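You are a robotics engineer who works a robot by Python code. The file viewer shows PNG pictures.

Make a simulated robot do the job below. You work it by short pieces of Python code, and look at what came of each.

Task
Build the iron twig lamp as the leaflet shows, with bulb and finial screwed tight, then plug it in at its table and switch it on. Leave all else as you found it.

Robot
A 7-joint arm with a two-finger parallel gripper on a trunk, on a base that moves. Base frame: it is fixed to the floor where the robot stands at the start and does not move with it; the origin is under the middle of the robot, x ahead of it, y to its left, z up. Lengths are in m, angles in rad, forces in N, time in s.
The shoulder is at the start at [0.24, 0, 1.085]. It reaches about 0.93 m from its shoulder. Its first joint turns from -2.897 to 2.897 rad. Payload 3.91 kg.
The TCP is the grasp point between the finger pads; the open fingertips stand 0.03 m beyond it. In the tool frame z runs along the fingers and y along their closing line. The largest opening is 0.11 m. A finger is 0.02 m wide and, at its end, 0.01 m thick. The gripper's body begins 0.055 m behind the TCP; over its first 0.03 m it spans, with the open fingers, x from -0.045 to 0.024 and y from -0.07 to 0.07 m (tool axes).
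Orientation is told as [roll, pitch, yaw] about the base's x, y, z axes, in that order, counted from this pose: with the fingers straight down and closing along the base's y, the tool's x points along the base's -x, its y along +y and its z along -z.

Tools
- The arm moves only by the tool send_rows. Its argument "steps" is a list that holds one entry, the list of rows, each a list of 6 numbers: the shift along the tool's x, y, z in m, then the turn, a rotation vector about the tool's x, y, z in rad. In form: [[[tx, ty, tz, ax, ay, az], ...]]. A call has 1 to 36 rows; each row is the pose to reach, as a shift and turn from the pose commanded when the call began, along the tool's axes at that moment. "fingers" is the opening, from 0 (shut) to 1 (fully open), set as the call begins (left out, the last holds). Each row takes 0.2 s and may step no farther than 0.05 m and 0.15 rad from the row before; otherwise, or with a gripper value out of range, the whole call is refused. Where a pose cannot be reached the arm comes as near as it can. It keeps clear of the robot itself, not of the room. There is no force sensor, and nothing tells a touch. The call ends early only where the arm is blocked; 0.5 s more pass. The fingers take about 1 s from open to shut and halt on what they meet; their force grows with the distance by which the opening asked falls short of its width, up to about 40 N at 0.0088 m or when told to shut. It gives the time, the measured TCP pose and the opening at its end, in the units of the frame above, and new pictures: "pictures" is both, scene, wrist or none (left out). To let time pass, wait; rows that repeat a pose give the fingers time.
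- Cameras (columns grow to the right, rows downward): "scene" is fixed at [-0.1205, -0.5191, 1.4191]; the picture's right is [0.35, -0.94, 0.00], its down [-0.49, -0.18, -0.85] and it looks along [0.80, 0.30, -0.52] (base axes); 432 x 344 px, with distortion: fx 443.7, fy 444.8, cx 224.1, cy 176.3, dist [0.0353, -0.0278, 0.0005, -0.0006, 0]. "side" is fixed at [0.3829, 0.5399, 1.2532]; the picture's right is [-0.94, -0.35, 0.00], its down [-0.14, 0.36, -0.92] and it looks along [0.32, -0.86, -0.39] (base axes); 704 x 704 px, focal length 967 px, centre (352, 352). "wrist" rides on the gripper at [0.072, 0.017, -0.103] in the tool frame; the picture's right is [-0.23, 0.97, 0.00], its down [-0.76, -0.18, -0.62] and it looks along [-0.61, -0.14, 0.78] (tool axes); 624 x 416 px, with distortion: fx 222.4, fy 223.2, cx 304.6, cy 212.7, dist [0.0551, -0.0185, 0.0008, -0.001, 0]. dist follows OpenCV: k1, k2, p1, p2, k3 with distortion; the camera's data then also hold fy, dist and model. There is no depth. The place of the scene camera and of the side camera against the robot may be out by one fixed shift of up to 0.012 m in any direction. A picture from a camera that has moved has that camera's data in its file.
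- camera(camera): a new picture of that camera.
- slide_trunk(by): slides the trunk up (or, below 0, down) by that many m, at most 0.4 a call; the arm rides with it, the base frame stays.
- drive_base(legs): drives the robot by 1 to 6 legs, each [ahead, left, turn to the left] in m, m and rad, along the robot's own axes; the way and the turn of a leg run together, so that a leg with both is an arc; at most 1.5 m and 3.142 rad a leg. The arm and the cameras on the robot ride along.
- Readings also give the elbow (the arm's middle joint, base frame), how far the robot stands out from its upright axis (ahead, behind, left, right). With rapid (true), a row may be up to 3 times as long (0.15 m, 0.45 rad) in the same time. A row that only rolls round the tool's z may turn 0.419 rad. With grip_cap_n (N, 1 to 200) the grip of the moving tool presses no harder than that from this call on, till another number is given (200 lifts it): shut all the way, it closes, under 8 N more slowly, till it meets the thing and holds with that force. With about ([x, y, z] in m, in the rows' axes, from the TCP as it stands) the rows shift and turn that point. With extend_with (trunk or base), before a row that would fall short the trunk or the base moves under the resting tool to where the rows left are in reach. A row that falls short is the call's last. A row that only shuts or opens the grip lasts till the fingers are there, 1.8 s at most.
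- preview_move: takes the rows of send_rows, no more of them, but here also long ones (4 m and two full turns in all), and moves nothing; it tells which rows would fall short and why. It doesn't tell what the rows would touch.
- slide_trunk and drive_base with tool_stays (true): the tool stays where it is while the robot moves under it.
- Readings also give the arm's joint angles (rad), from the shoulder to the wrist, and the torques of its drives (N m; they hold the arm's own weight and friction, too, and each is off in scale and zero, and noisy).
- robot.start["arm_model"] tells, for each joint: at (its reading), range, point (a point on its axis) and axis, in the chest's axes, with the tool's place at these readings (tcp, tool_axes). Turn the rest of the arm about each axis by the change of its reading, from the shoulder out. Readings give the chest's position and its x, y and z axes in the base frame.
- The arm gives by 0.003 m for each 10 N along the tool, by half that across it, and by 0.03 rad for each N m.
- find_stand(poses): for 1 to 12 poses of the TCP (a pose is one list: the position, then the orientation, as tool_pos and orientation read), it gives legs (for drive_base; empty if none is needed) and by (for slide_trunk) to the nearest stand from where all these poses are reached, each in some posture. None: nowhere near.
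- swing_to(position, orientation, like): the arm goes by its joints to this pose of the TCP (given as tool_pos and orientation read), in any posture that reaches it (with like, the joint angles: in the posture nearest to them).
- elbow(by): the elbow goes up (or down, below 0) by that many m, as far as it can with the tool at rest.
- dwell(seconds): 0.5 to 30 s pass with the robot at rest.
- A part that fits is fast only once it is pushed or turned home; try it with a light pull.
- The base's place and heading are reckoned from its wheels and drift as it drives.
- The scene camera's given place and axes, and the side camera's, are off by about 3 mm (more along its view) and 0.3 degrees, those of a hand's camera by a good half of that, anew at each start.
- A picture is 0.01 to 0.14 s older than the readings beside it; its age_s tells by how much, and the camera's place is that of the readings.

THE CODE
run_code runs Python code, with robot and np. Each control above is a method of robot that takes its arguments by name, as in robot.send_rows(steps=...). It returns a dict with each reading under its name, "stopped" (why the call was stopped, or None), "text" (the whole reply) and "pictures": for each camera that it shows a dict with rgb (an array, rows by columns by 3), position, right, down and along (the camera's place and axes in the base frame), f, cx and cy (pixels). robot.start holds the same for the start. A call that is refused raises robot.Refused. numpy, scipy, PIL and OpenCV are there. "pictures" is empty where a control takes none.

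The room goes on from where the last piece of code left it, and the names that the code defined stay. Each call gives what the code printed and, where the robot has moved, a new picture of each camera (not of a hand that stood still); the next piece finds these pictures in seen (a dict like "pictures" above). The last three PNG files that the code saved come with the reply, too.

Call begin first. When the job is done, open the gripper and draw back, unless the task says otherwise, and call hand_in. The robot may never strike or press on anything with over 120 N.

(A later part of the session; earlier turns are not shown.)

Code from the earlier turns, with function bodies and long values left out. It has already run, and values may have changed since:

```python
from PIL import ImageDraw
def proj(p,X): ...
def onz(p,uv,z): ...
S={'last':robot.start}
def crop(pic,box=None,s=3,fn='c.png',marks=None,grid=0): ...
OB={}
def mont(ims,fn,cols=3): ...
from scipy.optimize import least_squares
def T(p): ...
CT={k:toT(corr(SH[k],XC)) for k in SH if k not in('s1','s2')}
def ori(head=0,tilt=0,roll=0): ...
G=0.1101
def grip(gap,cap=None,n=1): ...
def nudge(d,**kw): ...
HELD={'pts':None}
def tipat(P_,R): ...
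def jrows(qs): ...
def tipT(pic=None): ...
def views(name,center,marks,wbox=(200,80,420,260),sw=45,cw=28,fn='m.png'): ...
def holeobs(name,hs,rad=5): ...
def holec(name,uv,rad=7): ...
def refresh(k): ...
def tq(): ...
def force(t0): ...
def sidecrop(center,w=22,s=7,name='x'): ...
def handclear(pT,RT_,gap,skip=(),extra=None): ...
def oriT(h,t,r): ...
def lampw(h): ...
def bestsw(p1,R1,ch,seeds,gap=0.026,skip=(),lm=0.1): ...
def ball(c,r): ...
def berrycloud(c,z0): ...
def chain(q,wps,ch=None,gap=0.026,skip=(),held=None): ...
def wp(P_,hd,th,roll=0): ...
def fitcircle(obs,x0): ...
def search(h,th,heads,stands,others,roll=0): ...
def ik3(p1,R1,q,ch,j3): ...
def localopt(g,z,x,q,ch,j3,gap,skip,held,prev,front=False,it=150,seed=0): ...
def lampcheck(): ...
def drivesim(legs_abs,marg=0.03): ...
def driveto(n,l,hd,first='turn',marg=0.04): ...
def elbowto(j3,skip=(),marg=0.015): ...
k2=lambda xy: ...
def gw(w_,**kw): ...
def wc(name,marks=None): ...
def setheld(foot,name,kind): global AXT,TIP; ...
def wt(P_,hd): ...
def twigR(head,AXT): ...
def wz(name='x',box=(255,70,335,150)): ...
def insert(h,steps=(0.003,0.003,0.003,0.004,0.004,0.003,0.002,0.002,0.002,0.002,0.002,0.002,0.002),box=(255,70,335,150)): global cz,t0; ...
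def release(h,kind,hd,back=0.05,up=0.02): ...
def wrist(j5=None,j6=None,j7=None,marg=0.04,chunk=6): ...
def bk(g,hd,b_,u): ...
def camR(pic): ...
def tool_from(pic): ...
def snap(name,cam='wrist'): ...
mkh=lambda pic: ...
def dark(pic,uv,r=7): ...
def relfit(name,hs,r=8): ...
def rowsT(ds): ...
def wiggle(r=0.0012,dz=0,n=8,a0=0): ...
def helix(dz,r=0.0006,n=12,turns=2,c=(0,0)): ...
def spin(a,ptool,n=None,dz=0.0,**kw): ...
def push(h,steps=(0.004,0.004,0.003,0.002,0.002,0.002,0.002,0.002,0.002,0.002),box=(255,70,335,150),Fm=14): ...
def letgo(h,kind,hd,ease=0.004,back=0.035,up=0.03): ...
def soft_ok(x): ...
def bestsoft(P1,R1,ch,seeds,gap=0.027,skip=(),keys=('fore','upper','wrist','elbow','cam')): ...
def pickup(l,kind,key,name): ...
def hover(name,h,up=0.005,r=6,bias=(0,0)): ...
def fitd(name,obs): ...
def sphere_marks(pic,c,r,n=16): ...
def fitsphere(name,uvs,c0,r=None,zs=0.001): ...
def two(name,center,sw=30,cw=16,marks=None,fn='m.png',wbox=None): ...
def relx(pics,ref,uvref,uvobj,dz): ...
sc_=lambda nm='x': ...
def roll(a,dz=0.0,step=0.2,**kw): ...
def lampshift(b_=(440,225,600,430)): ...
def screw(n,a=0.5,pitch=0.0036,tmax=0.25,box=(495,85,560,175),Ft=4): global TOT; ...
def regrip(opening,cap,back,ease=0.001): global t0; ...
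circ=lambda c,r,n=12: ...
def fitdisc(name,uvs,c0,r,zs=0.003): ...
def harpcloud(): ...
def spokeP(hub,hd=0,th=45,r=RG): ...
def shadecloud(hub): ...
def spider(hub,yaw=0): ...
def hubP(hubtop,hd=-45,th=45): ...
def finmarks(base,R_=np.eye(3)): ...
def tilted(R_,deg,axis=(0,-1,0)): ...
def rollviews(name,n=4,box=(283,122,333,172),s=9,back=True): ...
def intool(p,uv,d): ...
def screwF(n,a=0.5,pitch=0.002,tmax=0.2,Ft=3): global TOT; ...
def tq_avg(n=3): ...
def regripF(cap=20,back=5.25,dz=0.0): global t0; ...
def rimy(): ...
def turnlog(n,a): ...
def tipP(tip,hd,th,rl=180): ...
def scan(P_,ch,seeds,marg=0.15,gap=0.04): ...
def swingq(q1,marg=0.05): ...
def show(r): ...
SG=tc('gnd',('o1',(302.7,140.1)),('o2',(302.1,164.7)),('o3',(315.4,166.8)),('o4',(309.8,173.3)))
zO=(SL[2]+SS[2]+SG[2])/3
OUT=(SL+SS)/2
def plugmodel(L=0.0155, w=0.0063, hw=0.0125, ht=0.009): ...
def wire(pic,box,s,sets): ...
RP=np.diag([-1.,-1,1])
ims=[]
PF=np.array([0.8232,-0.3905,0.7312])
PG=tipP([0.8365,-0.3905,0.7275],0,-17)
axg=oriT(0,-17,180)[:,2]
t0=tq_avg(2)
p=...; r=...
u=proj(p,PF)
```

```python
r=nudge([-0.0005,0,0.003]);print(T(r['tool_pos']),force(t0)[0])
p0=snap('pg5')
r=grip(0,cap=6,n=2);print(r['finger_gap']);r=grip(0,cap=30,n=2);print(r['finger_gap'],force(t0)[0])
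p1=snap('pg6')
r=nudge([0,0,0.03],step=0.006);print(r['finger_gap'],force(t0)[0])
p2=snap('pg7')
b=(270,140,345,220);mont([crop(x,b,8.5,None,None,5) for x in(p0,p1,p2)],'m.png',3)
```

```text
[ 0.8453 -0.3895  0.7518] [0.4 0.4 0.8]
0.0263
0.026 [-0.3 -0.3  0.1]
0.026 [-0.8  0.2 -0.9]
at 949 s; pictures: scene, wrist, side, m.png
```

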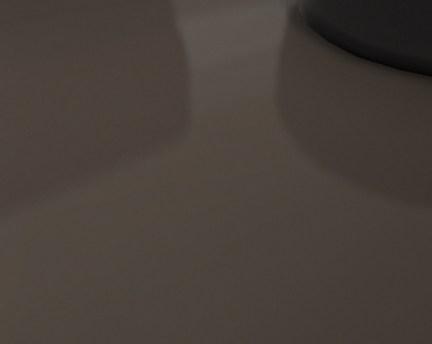

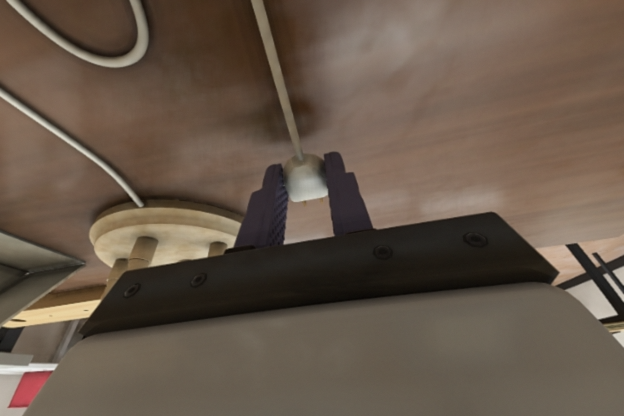

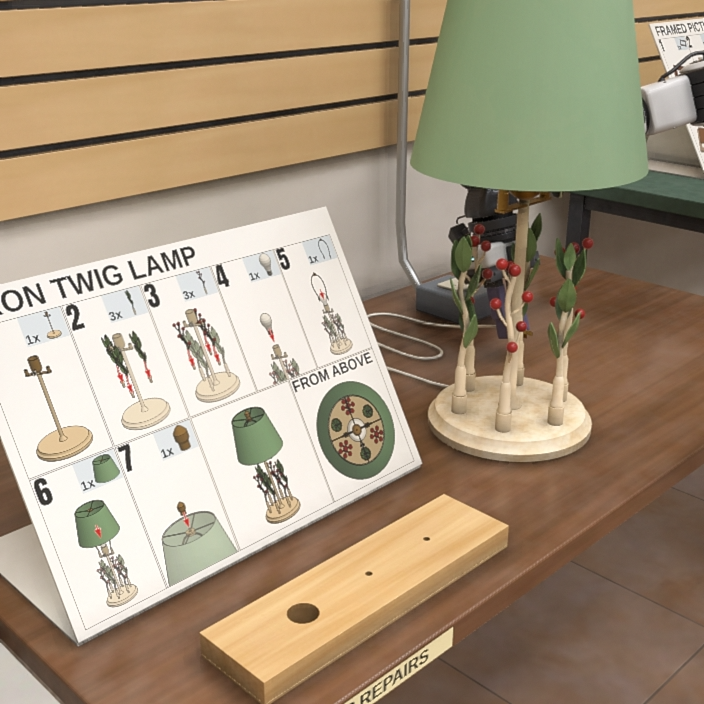

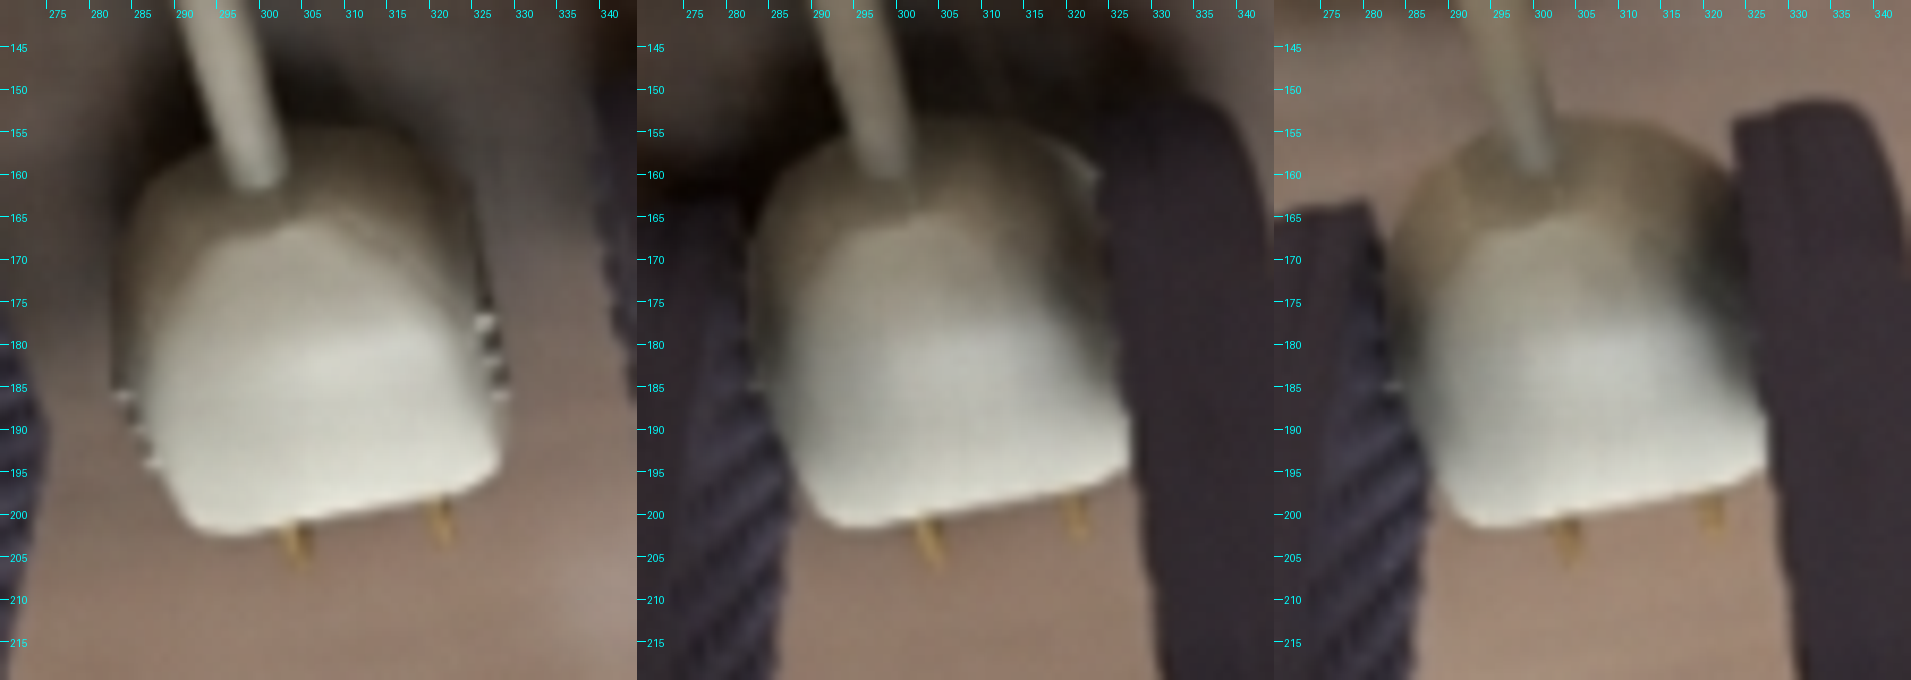

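```python
p=CT['pg6'];pt,Rt=p['toolT']
def fitpf(zc):
    f=lambda x:np.ravel(proj(p,np.array([[x[0]-0.0155,x[1]+s_*0.00635,zc+0.00315] for s_ in(1,-1)]))-np.array([(304.8,206.5),(321.7,203.4)]))
    s_=least_squares(f,[0.825,-0.39],x_scale=0.001);return np.r_[s_.x,zc],s_.fun
for zc in(0.728,0.7292,0.7305): print(fitpf(zc))
PF=fitpf(0.7292)[0]
PH=Rt.T@(PF-pt);RH=oriT(0,-17,180).T@RP;print(PH)
HELD['pts']=np.array([[x,y,z] for x in(0.0155,0,-0.028) for y in(-0.01,0.01) for z in(-0.006,0.006)])@RH.T+PH;OB.pop('plug',None)
def plugP(face,yaw=0,th=73): R_=oriT(yaw,th,180);return np.array(face)-R_@PH,ori(yaw,th,180)
print(oriT(0,73,180)@RH)
q0=np.array(S['last']['joint angles'])
wps=[plugP([0.87,-0.42,0.81],0,-5),plugP([0.95,-0.46,0.83],0,35),plugP(OUT+[0,0,0.05]),plugP(OUT+[0,0,0.0])]
Q=chain(q0,wps,gap=0.026,held=HELD['pts'])
```

```text
(array([ 0.8216, -0.3906,  0.728 ]), array([ 0.0617,  0.0416, -0.0614, -0.0466]))
(array([ 0.8232, -0.3908,  0.7292]), array([-0.0429,  0.0672,  0.0429, -0.0606]))
(array([ 0.825 , -0.391 ,  0.7305]), array([-0.1592,  0.0959,  0.1588, -0.076 ]))
[-0.0116 -0.0002  0.027 ]
[[ 0. -0. -1.]
 [-0. -1. -0.]
 [-1. -0. -0.]]
ok   [ 0.884 -0.42   0.836] [ 0.43  1.41 -1.74  1.63  1.48 -1.45 -1.94] elb [ 0.74 -0.74  1.1 ] {}
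ok   [ 0.944 -0.46   0.859] [ 0.58  1.5  -1.89  1.93  0.75 -1.24 -1.57] elb [ 0.73 -0.79  1.13] {}
ok   [ 0.982 -0.471  0.836] [ 0.57  1.34 -2.13  1.86 -0.2  -1.34 -1.17] elb [ 0.72 -0.78  1.06] {}
ok   [ 0.982 -0.471  0.786] [ 0.54  1.26 -2.19  1.75 -0.28 -1.31 -1.11] elb [ 0.71 -0.77  1.03] {'finger': (0.006, 'box'), 'body': (0.03, 'box'), 'held': (0.009, 'box')}
at 949 s; pictures: none, as the robot has not moved
```

```python
for w_ in wps[:3]: r=gw(w_,step=0.02);print(r['finger_gap'])
def outmodel(O):
    E=[((0.0045,0.00635,0),(-0.0045,0.00635,0)),((0.0036,-0.00635,0),(-0.0036,-0.00635,0))]
    c=[(0.022,0.022,0),(0.022,-0.022,0),(-0.022,-0.022,0),(-0.022,0.022,0)];E+=[(c[i],c[(i+1)%4]) for i in range(4)]
    g=circ(np.array([-0.0116,0,0]),0.0025,8);E+=[(g[i],g[(i+1)%8]) for i in range(8)]
    return np.array(E,float)+O
def lookP(nm,box=(262,140,352,250),s=8):
    p=snap(nm);pt,Rt=p['toolT'];E=(plugmodel()@RH.T+PH)@Rt.T+pt;print(nm,'face',np.round(pt+Rt@PH-OUT,4),'axis',np.round(Rt@RH[:,0],3),'y',np.round(Rt@RH[:,1],3))
    return wire(p,box,s,[(E[:8],(0,255,0)),(E[8:9],(0,255,0)),(E[8:12],(0,255,0)),(outmodel(OUT),(255,0,0))])
a=lookP('in0')
r=gw(plugP(OUT+[0,0,0.023]),skip=('box',));b=lookP('in1');mont([a,b],'m.png',2)
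```

```text
[ 0.884 -0.421  0.837] [0.428, 1.412, -1.738, 1.628, 1.484, -1.443, -1.937] {}
0.026
[ 0.945 -0.459  0.857] [0.572, 1.499, -1.899, 1.927, 0.74, -1.234, -1.562] {}
0.026
[ 0.98  -0.472  0.838] [0.567, 1.332, -2.135, 1.862, -0.206, -1.337, -1.171] {}
0.026
in0 face [-0.002  -0.0011  0.0504] axis [-0.002  0.001 -1.   ] y [ 0.001 -1.    -0.001]
[ 0.985 -0.47   0.809] [0.543, 1.285, -2.157, 1.787, -0.244, -1.321, -1.141] {}
in1 face [0.0016 0.0004 0.0224] axis [-0.003  0.002 -1.   ] y [-0.007 -1.    -0.002]
at 955 s; pictures: scene, wrist, side, m.png
```

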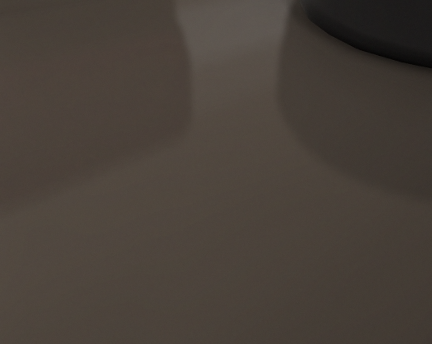

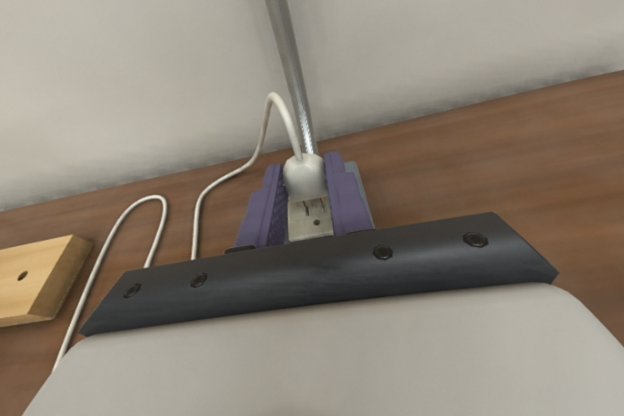

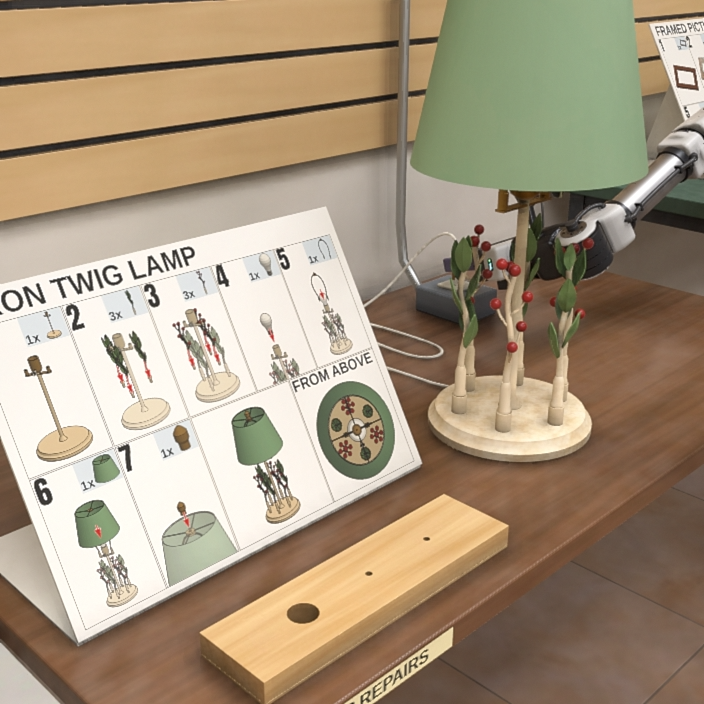

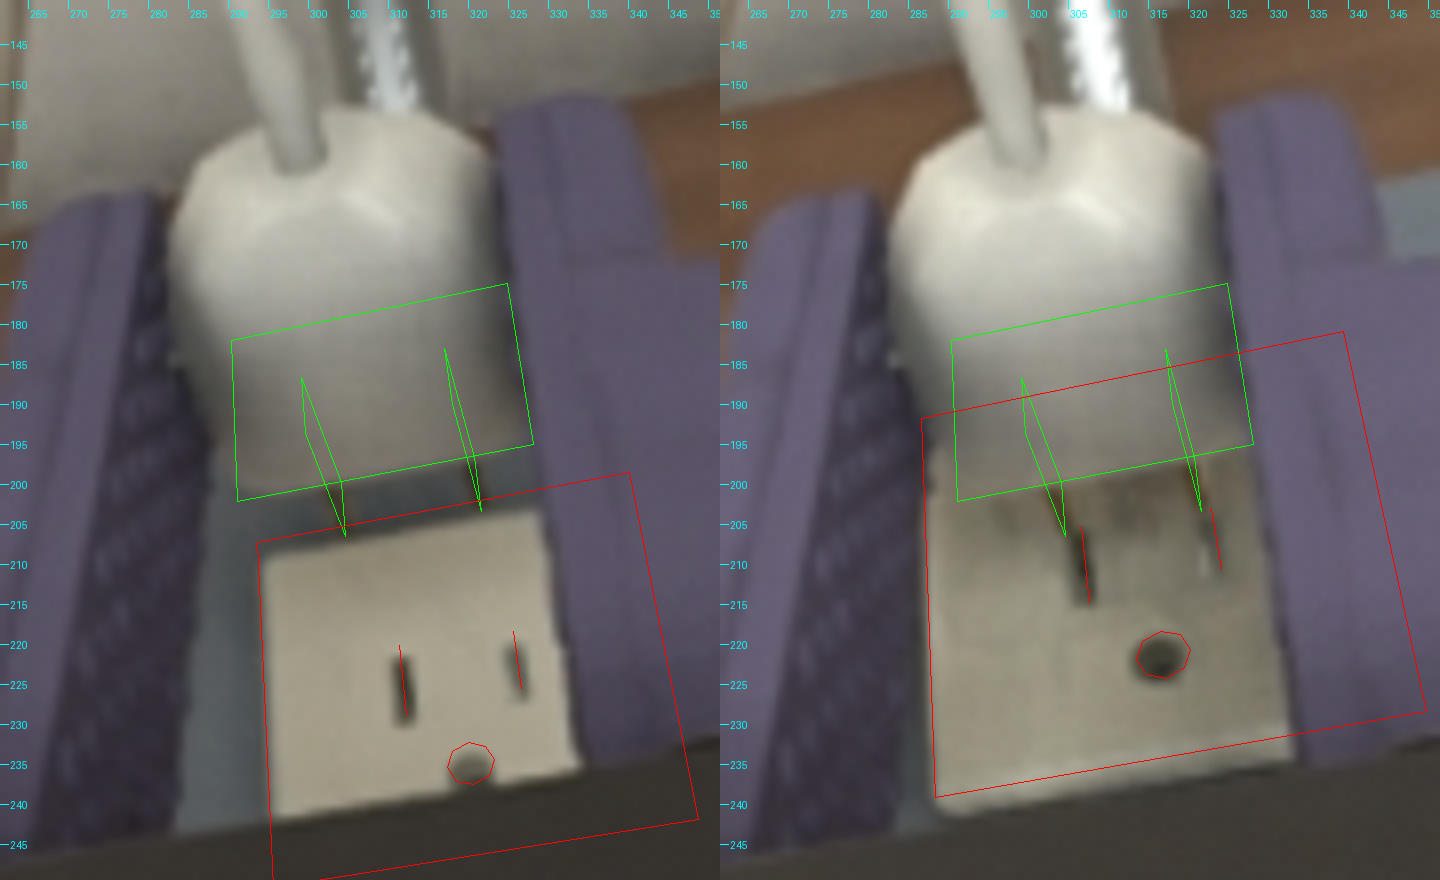

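```python
def gndoff(nm):
    p=CT[nm];pt,Rt=p['toolT'];u=proj(p,SG);x0,y0=int(round(u[0])),int(round(u[1]))
    g=p['rgb'][y0-5:y0+6,x0-6:x0+7].astype(float).mean(2);bg=np.median(np.r_[g[0],g[-1],g[:,0],g[:,-1]]);w=np.clip(bg-g-0.25*(bg-g.min()),0,None)
    yy,xx=np.mgrid[y0-5:y0+6,x0-6:x0+7];c=np.array([(w*xx).sum(),(w*yy).sum()])/w.sum()
    O=onz(p,c,zO)+(OUT-SG)*[1,1,0];off=pt+Rt@PH-O;print(nm,'gnd px',np.round(c,1),'face offset mm',np.round(off*1e3,1));return off
o=gndoff('in1');nudge([-o[0],-o[1],-0.0045]);robot.dwell(seconds=0.5)
a=lookP('in2',(280,180,340,235),12);o=gndoff('in2')
if np.hypot(*o[:2])>0.0004:
    nudge([-o[0],-o[1],0]);robot.dwell(seconds=0.5)
b=lookP('in3',(280,180,340,235),12);o=gndoff('in3')
mont([a,b,crop(CT['in3'],(280,180,340,235),10,None,None,5)],'m.png',2)
```

```text
in1 gnd px [316.4 222.2] face offset mm [ 2.3 -0.  22.4]
in2 face [-0.0006 -0.0003  0.0174] axis [-0.003  0.001 -1.   ] y [-0.007 -1.    -0.001]
in2 gnd px [314.8 215.6] face offset mm [-0.3 -0.  17.4]
in3 face [-0.0006 -0.0003  0.0174] axis [-0.003  0.001 -1.   ] y [-0.007 -1.    -0.001]
in3 gnd px [314.8 215.6] face offset mm [-0.2 -0.  17.4]
at 956 s; pictures: scene, wrist, side, m.png
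```

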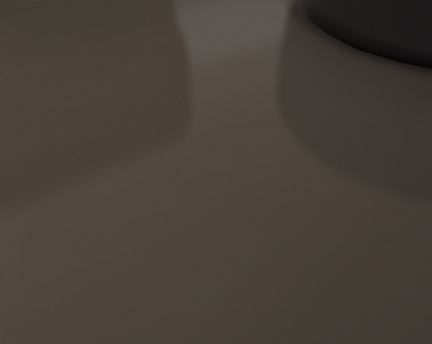

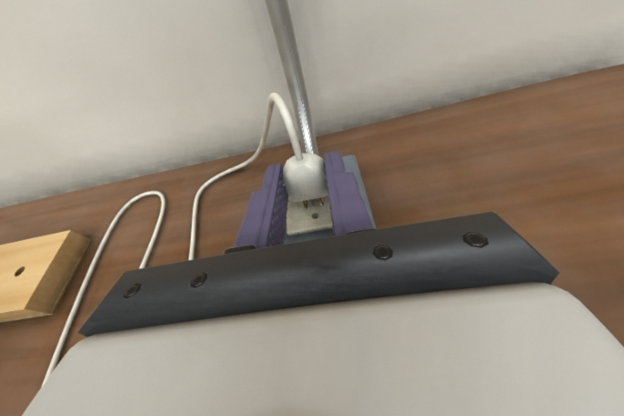

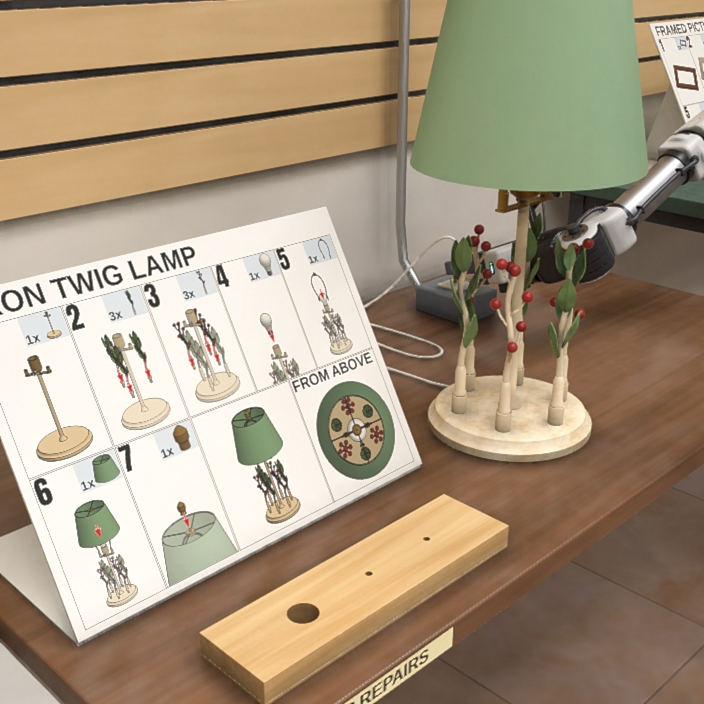

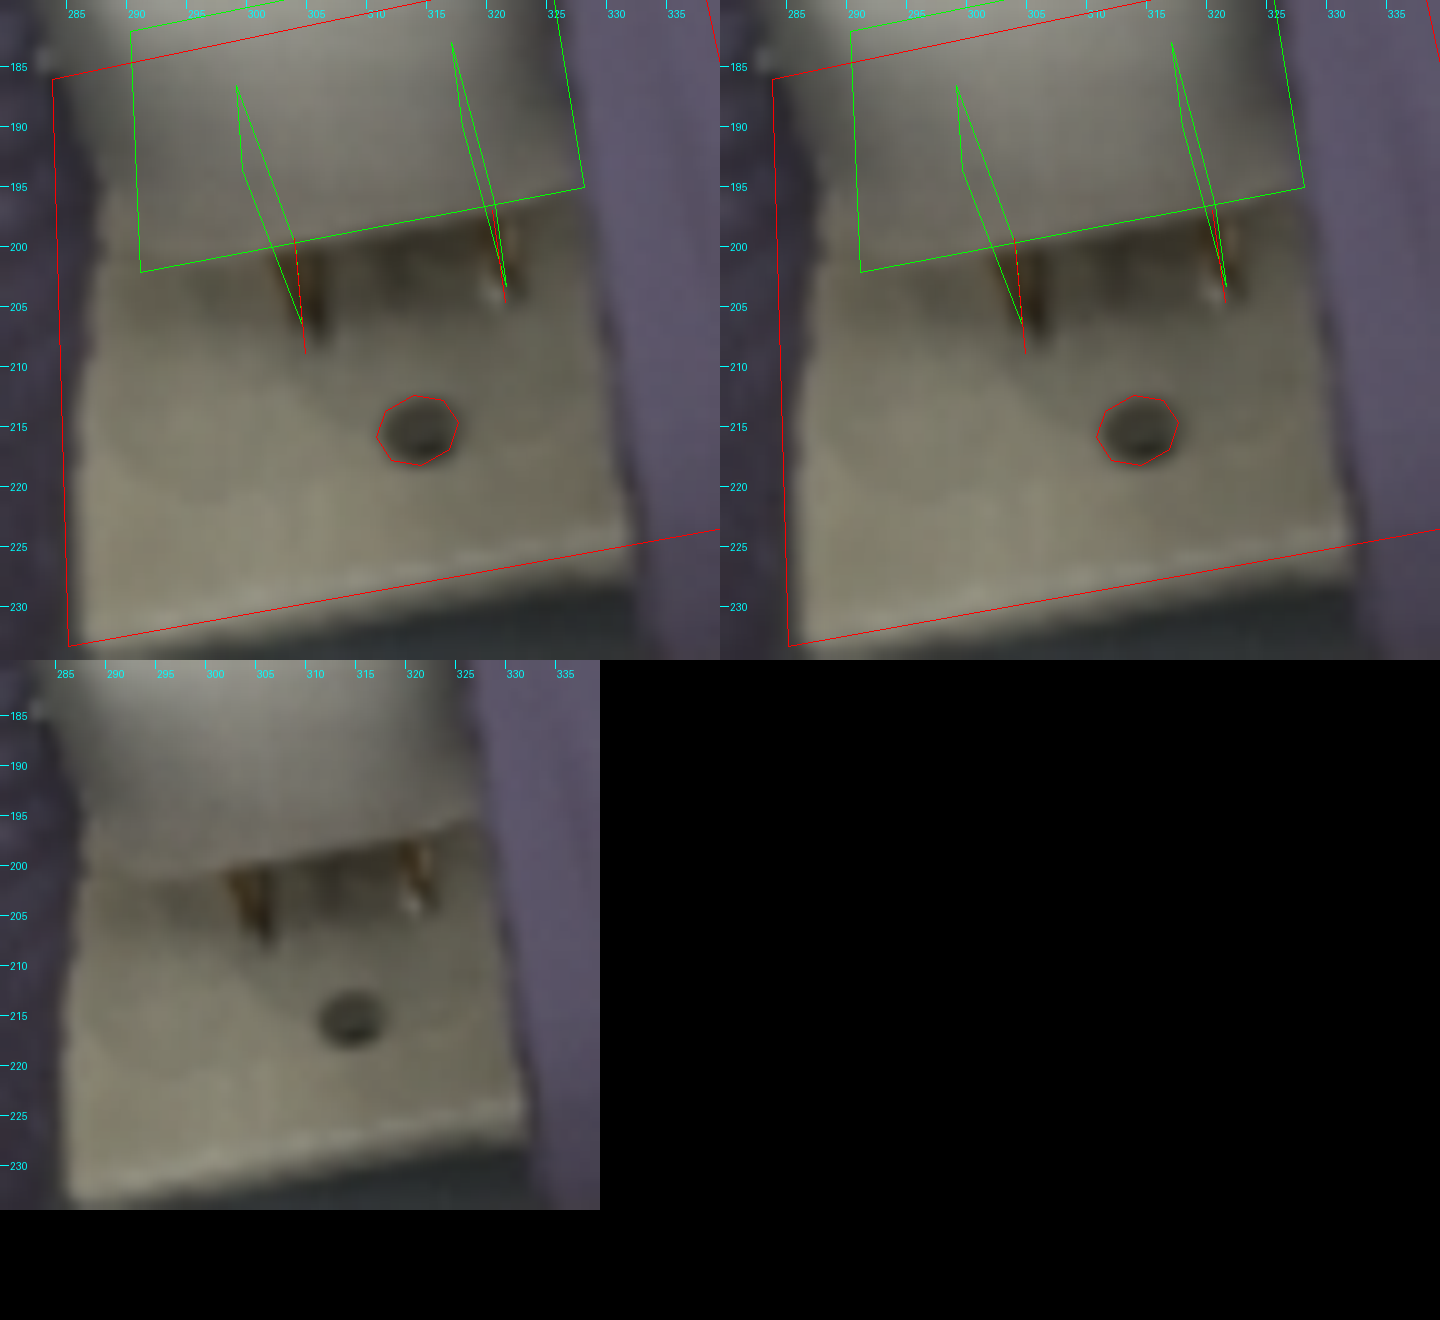

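```python
t0=tq_avg(2);ims=[]
def pushstep(d):
    r=nudge(d);F=force(t0)[0];p=snap('in4');pt,Rt=p['toolT'];print(np.round((pt+Rt@PH-OUT)*1e3,1),F,r['finger_gap'],r['stopped']);ims.append(crop(p,(275,145,340,235),5,None,None,10));return F
for i in range(6):
    F=pushstep([0,0,-0.002])
    if F[2]>10: break
mont(ims,'m.png',6)
```

```text
[-1.3  1.3 15.1] [-0.7 -0.9  0.9] 0.026 None
[ 0.5 -1.2 13.6] [-0.4 -0.5  0.9] 0.026 None
[-1.4  1.3 11.4] [-0.8 -0.8  1.5] 0.026 None
[-1.9  0.4  9.1] [-0.5 -0.8  1.5] 0.026 None
[-2.3 -2.   8. ] [-0.5 -0.6  1.7] 0.026 None
[-1.6 -0.9  6.7] [-0.1 -0.8  1. ] 0.026 None
at 960 s; pictures: scene, wrist, side, m.png
```

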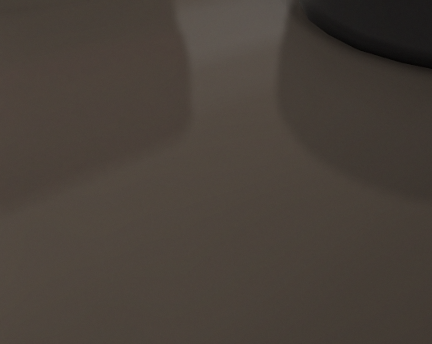

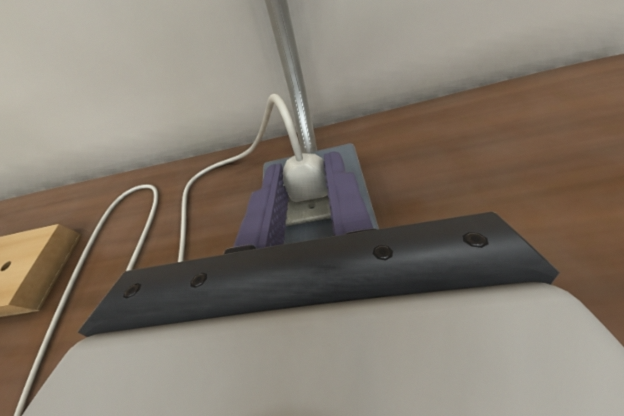

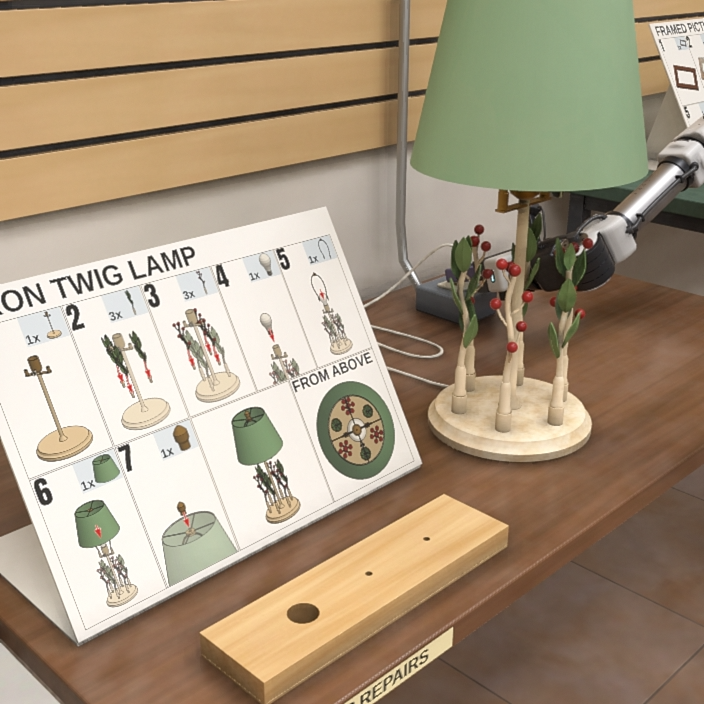

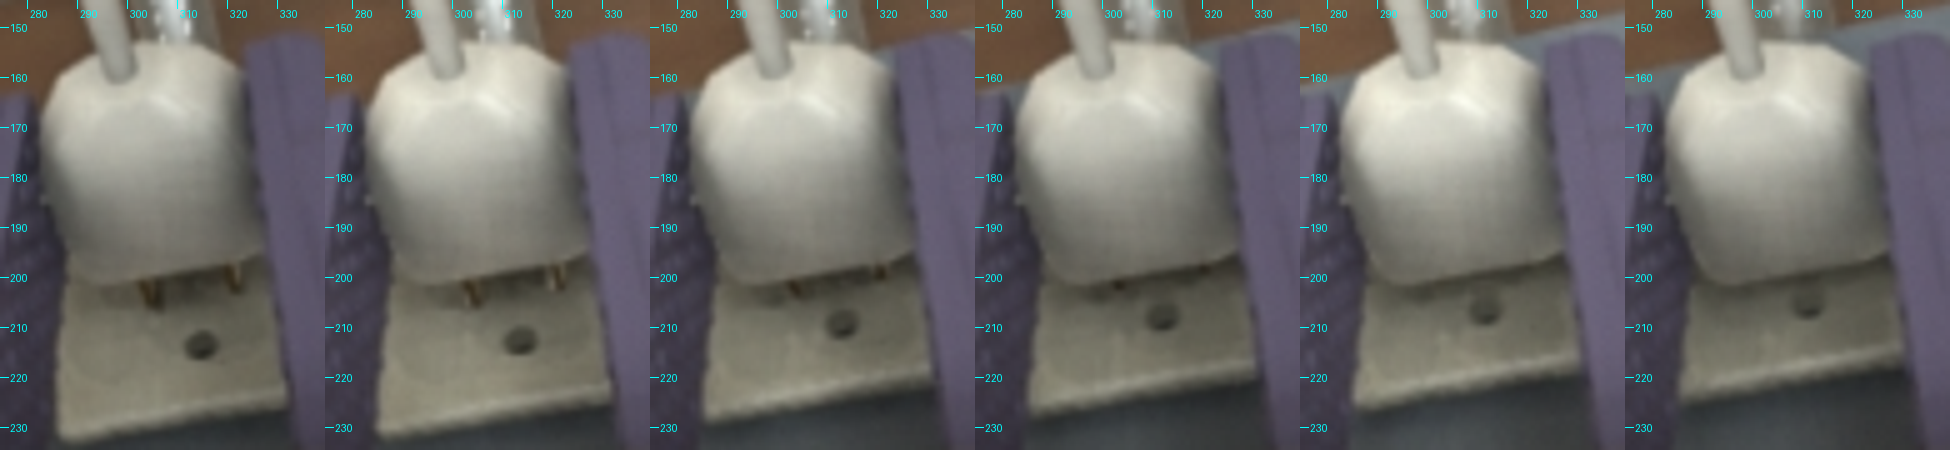

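```python
ims=[];grip(0,cap=200)
for i in range(9):
    F=pushstep([0,0,-0.002])
    if F[2]>22: break
mont(ims,'m.png',5)
```

```text
[-1.3  0.3  2.6] [-0.1 -0.1  0.3] 0.0257 None
[-1.2  0.5  0.8] [-0.7 -1.2  0.8] 0.0257 None
[-0.9  0.1  0.4] [ 0.1 -0.9  1.5] 0.0257 None
[-1.1  1.1 -0.7] [-1.  -0.8  5.1] 0.0257 None
[ 2.   0.5 -0.1] [4.7 3.1 9.7] 0.0257 None
[ 2.2  0.6 -0. ] [ 2.6  1.6 15.7] 0.0257 None
[ 0.9 -0.3 -0.8] [ 2.2  1.2 18.5] 0.0259 None
[-1.  -0.5 -0.8] [ 2.1  1.5 22.2] 0.0259 None
at 964 s; pictures: scene, wrist, side, m.png
```

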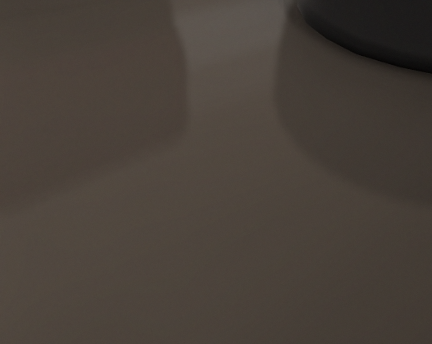

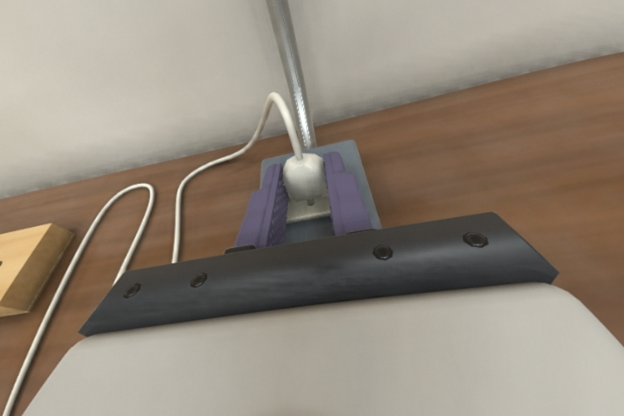

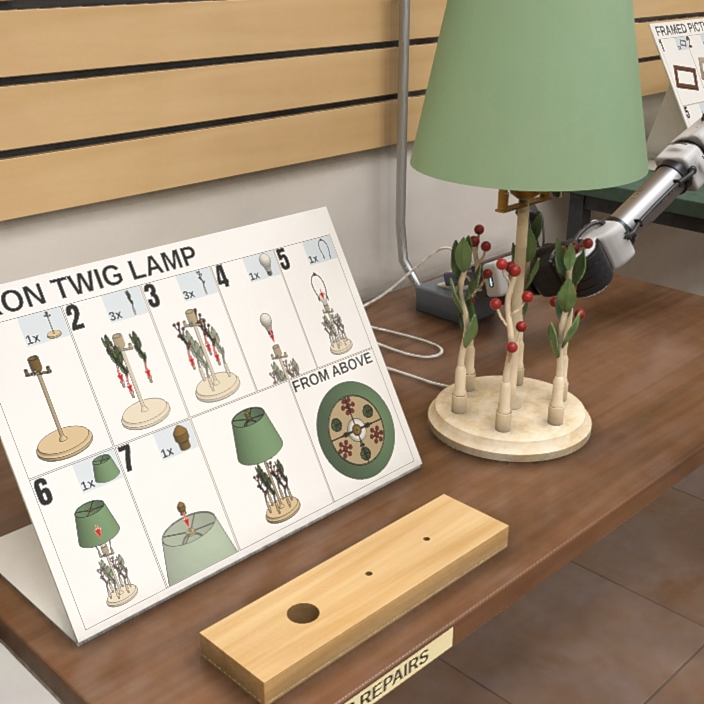

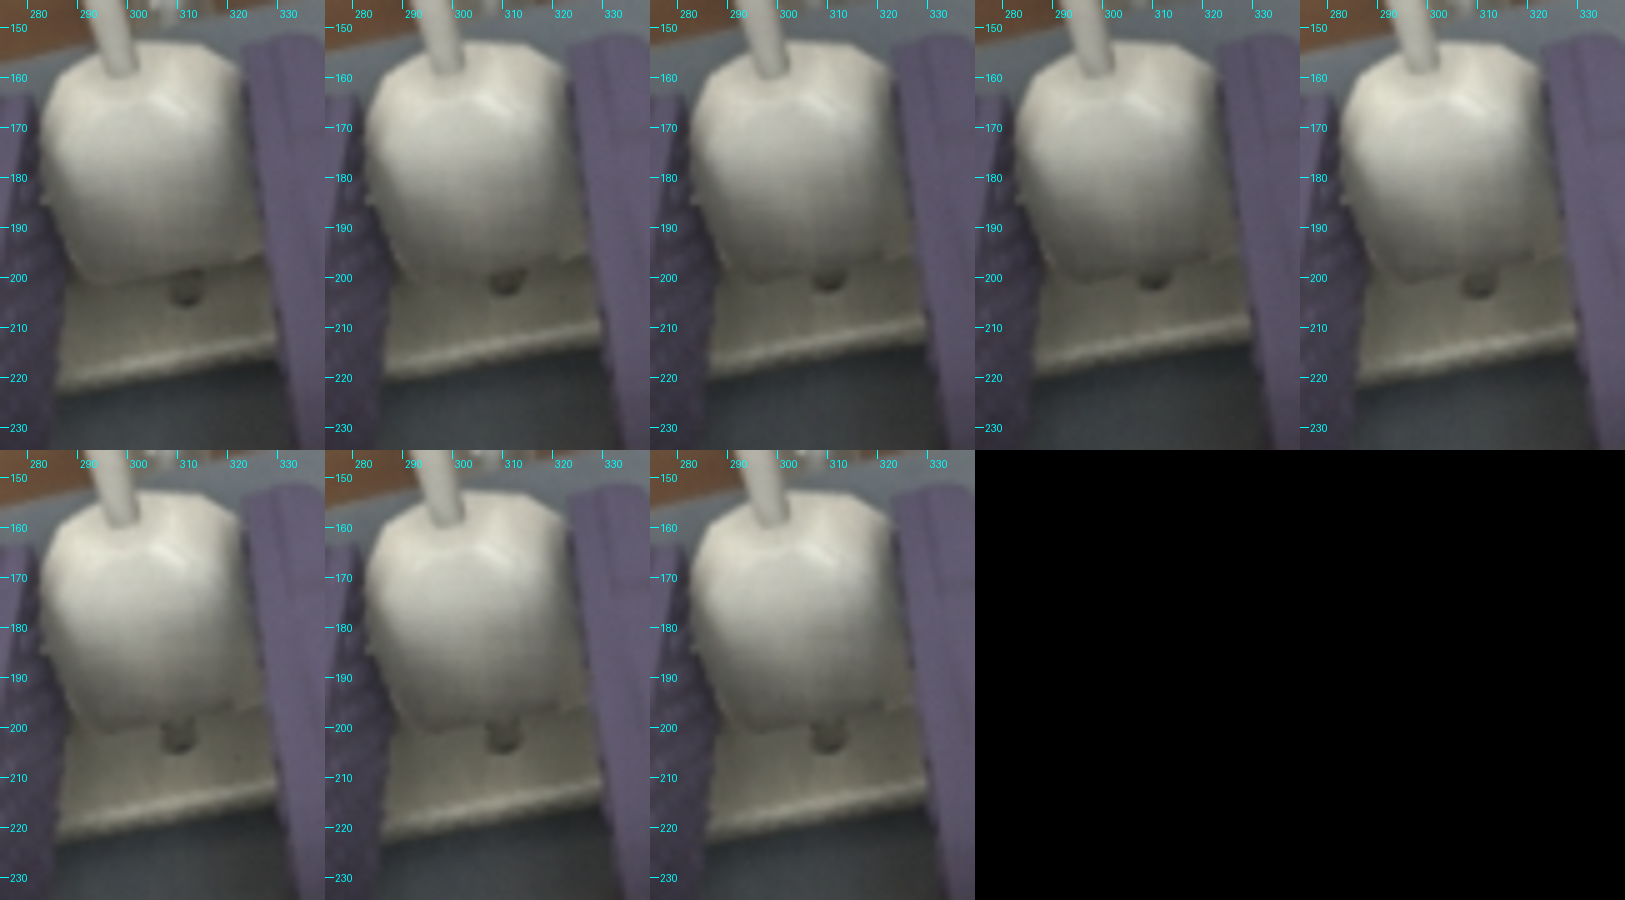

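```python
ims=[]
F=pushstep([0,0,0.004]);F=pushstep([0,0,0.003])
for i in range(5):
    F=pushstep([0,0,0.0013])
    if F[2]<-3.5: break
mont(ims,'m.png',5)
```

```text
[-0.9 -0.4 -0.8] [ 4.7  3.3 12. ] 0.0256 None
[-0.9 -0.5 -0.8] [4.5 3.1 5.3] 0.0256 None
[-0.9 -0.4 -0.7] [5.8 3.2 2.6] 0.0256 None
[-0.9 -0.5 -0.8] [1.6 0.3 1.9] 0.0256 None
[1.8 0.9 0.2] [ 6.   3.2 -1.8] 0.0256 None
[ 0.5  0.4 -0.3] [ 5.8  3.4 -5.5] 0.026 None
at 967 s; pictures: scene, wrist, side, m.png
```

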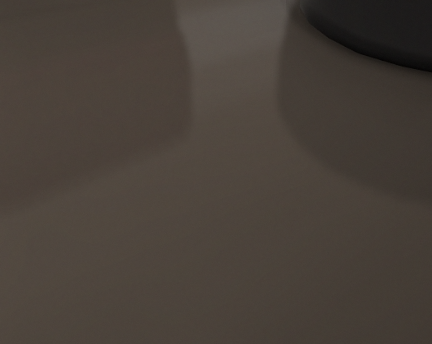

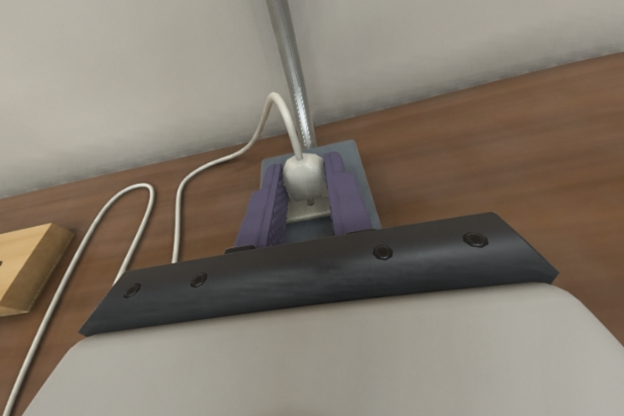

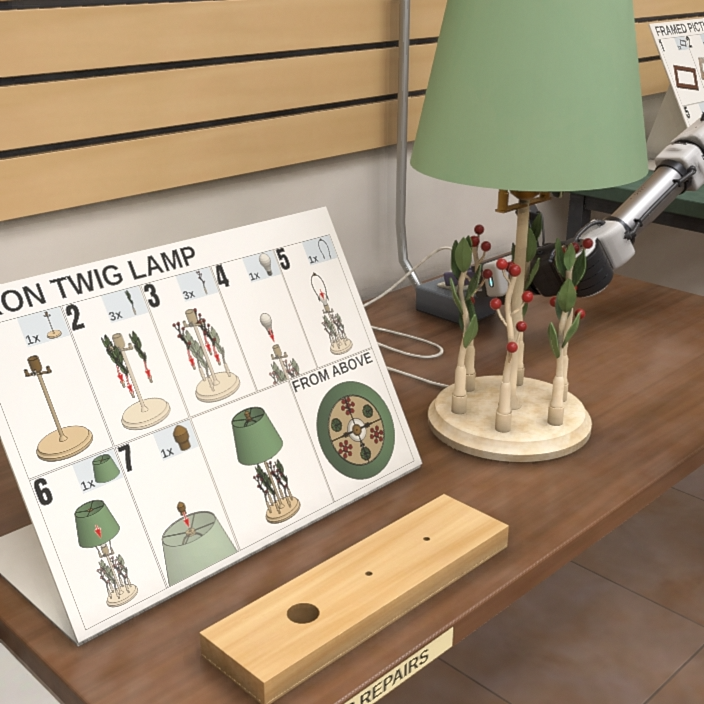

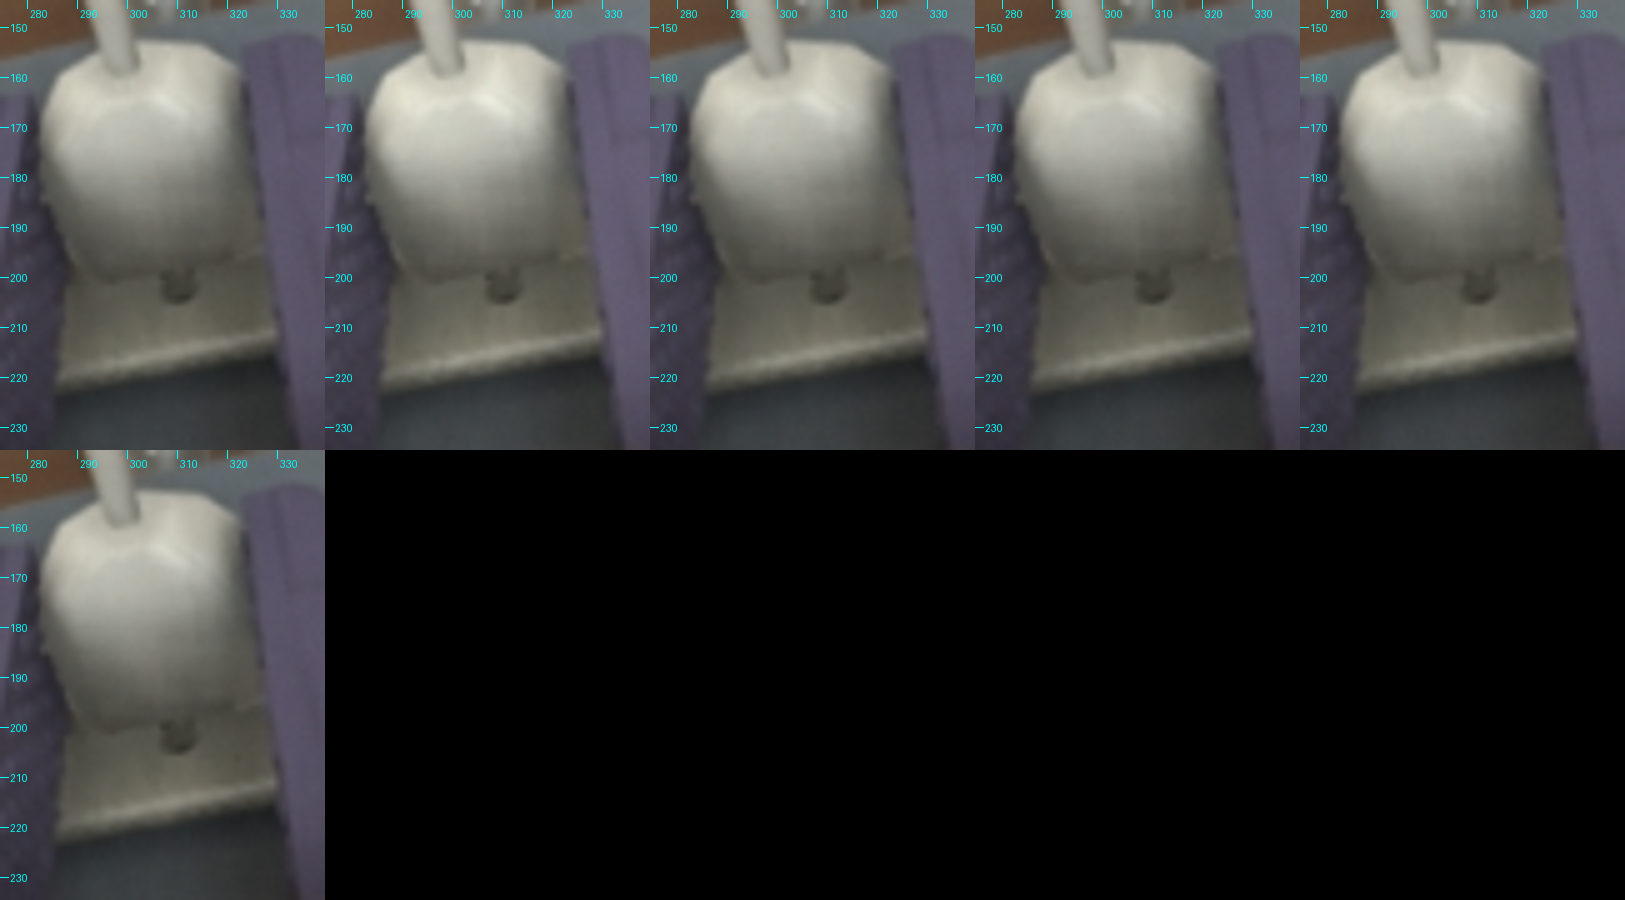

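```python
ims=[];F=pushstep([0.0012,0.0008,-0.0022])
grip(0.045,cap=10);HELD['pts']=None
nudge([-0.045,0,0.02],step=0.015)
p=snap('in5');u=proj(p,OUT)
E=plugmodel()@np.array([[0,0,-1],[0,-1,0],[-1,0,0]]).T+OUT
a=wire(p,(u[0]-45,u[1]-55,u[0]+45,u[1]+35),9,[(E[8:12],(0,255,0))])
s=snap('x','side');b=crop(s,(400,230,500,330),8,None)
mont([a,b],'m.png',2)
OB['plugIn']=np.array([OUT+[dn,dl,dz] for dn in(-0.01,0.01) for dl in(-0.013,0.013) for dz in(0.01,0.03,0.06)])
```

```text
[ 0.4  0.4 -0.2] [ 1.2 -2.3  0.5] 0.0257 None
at 970 s; pictures: scene, wrist, side, m.png
```

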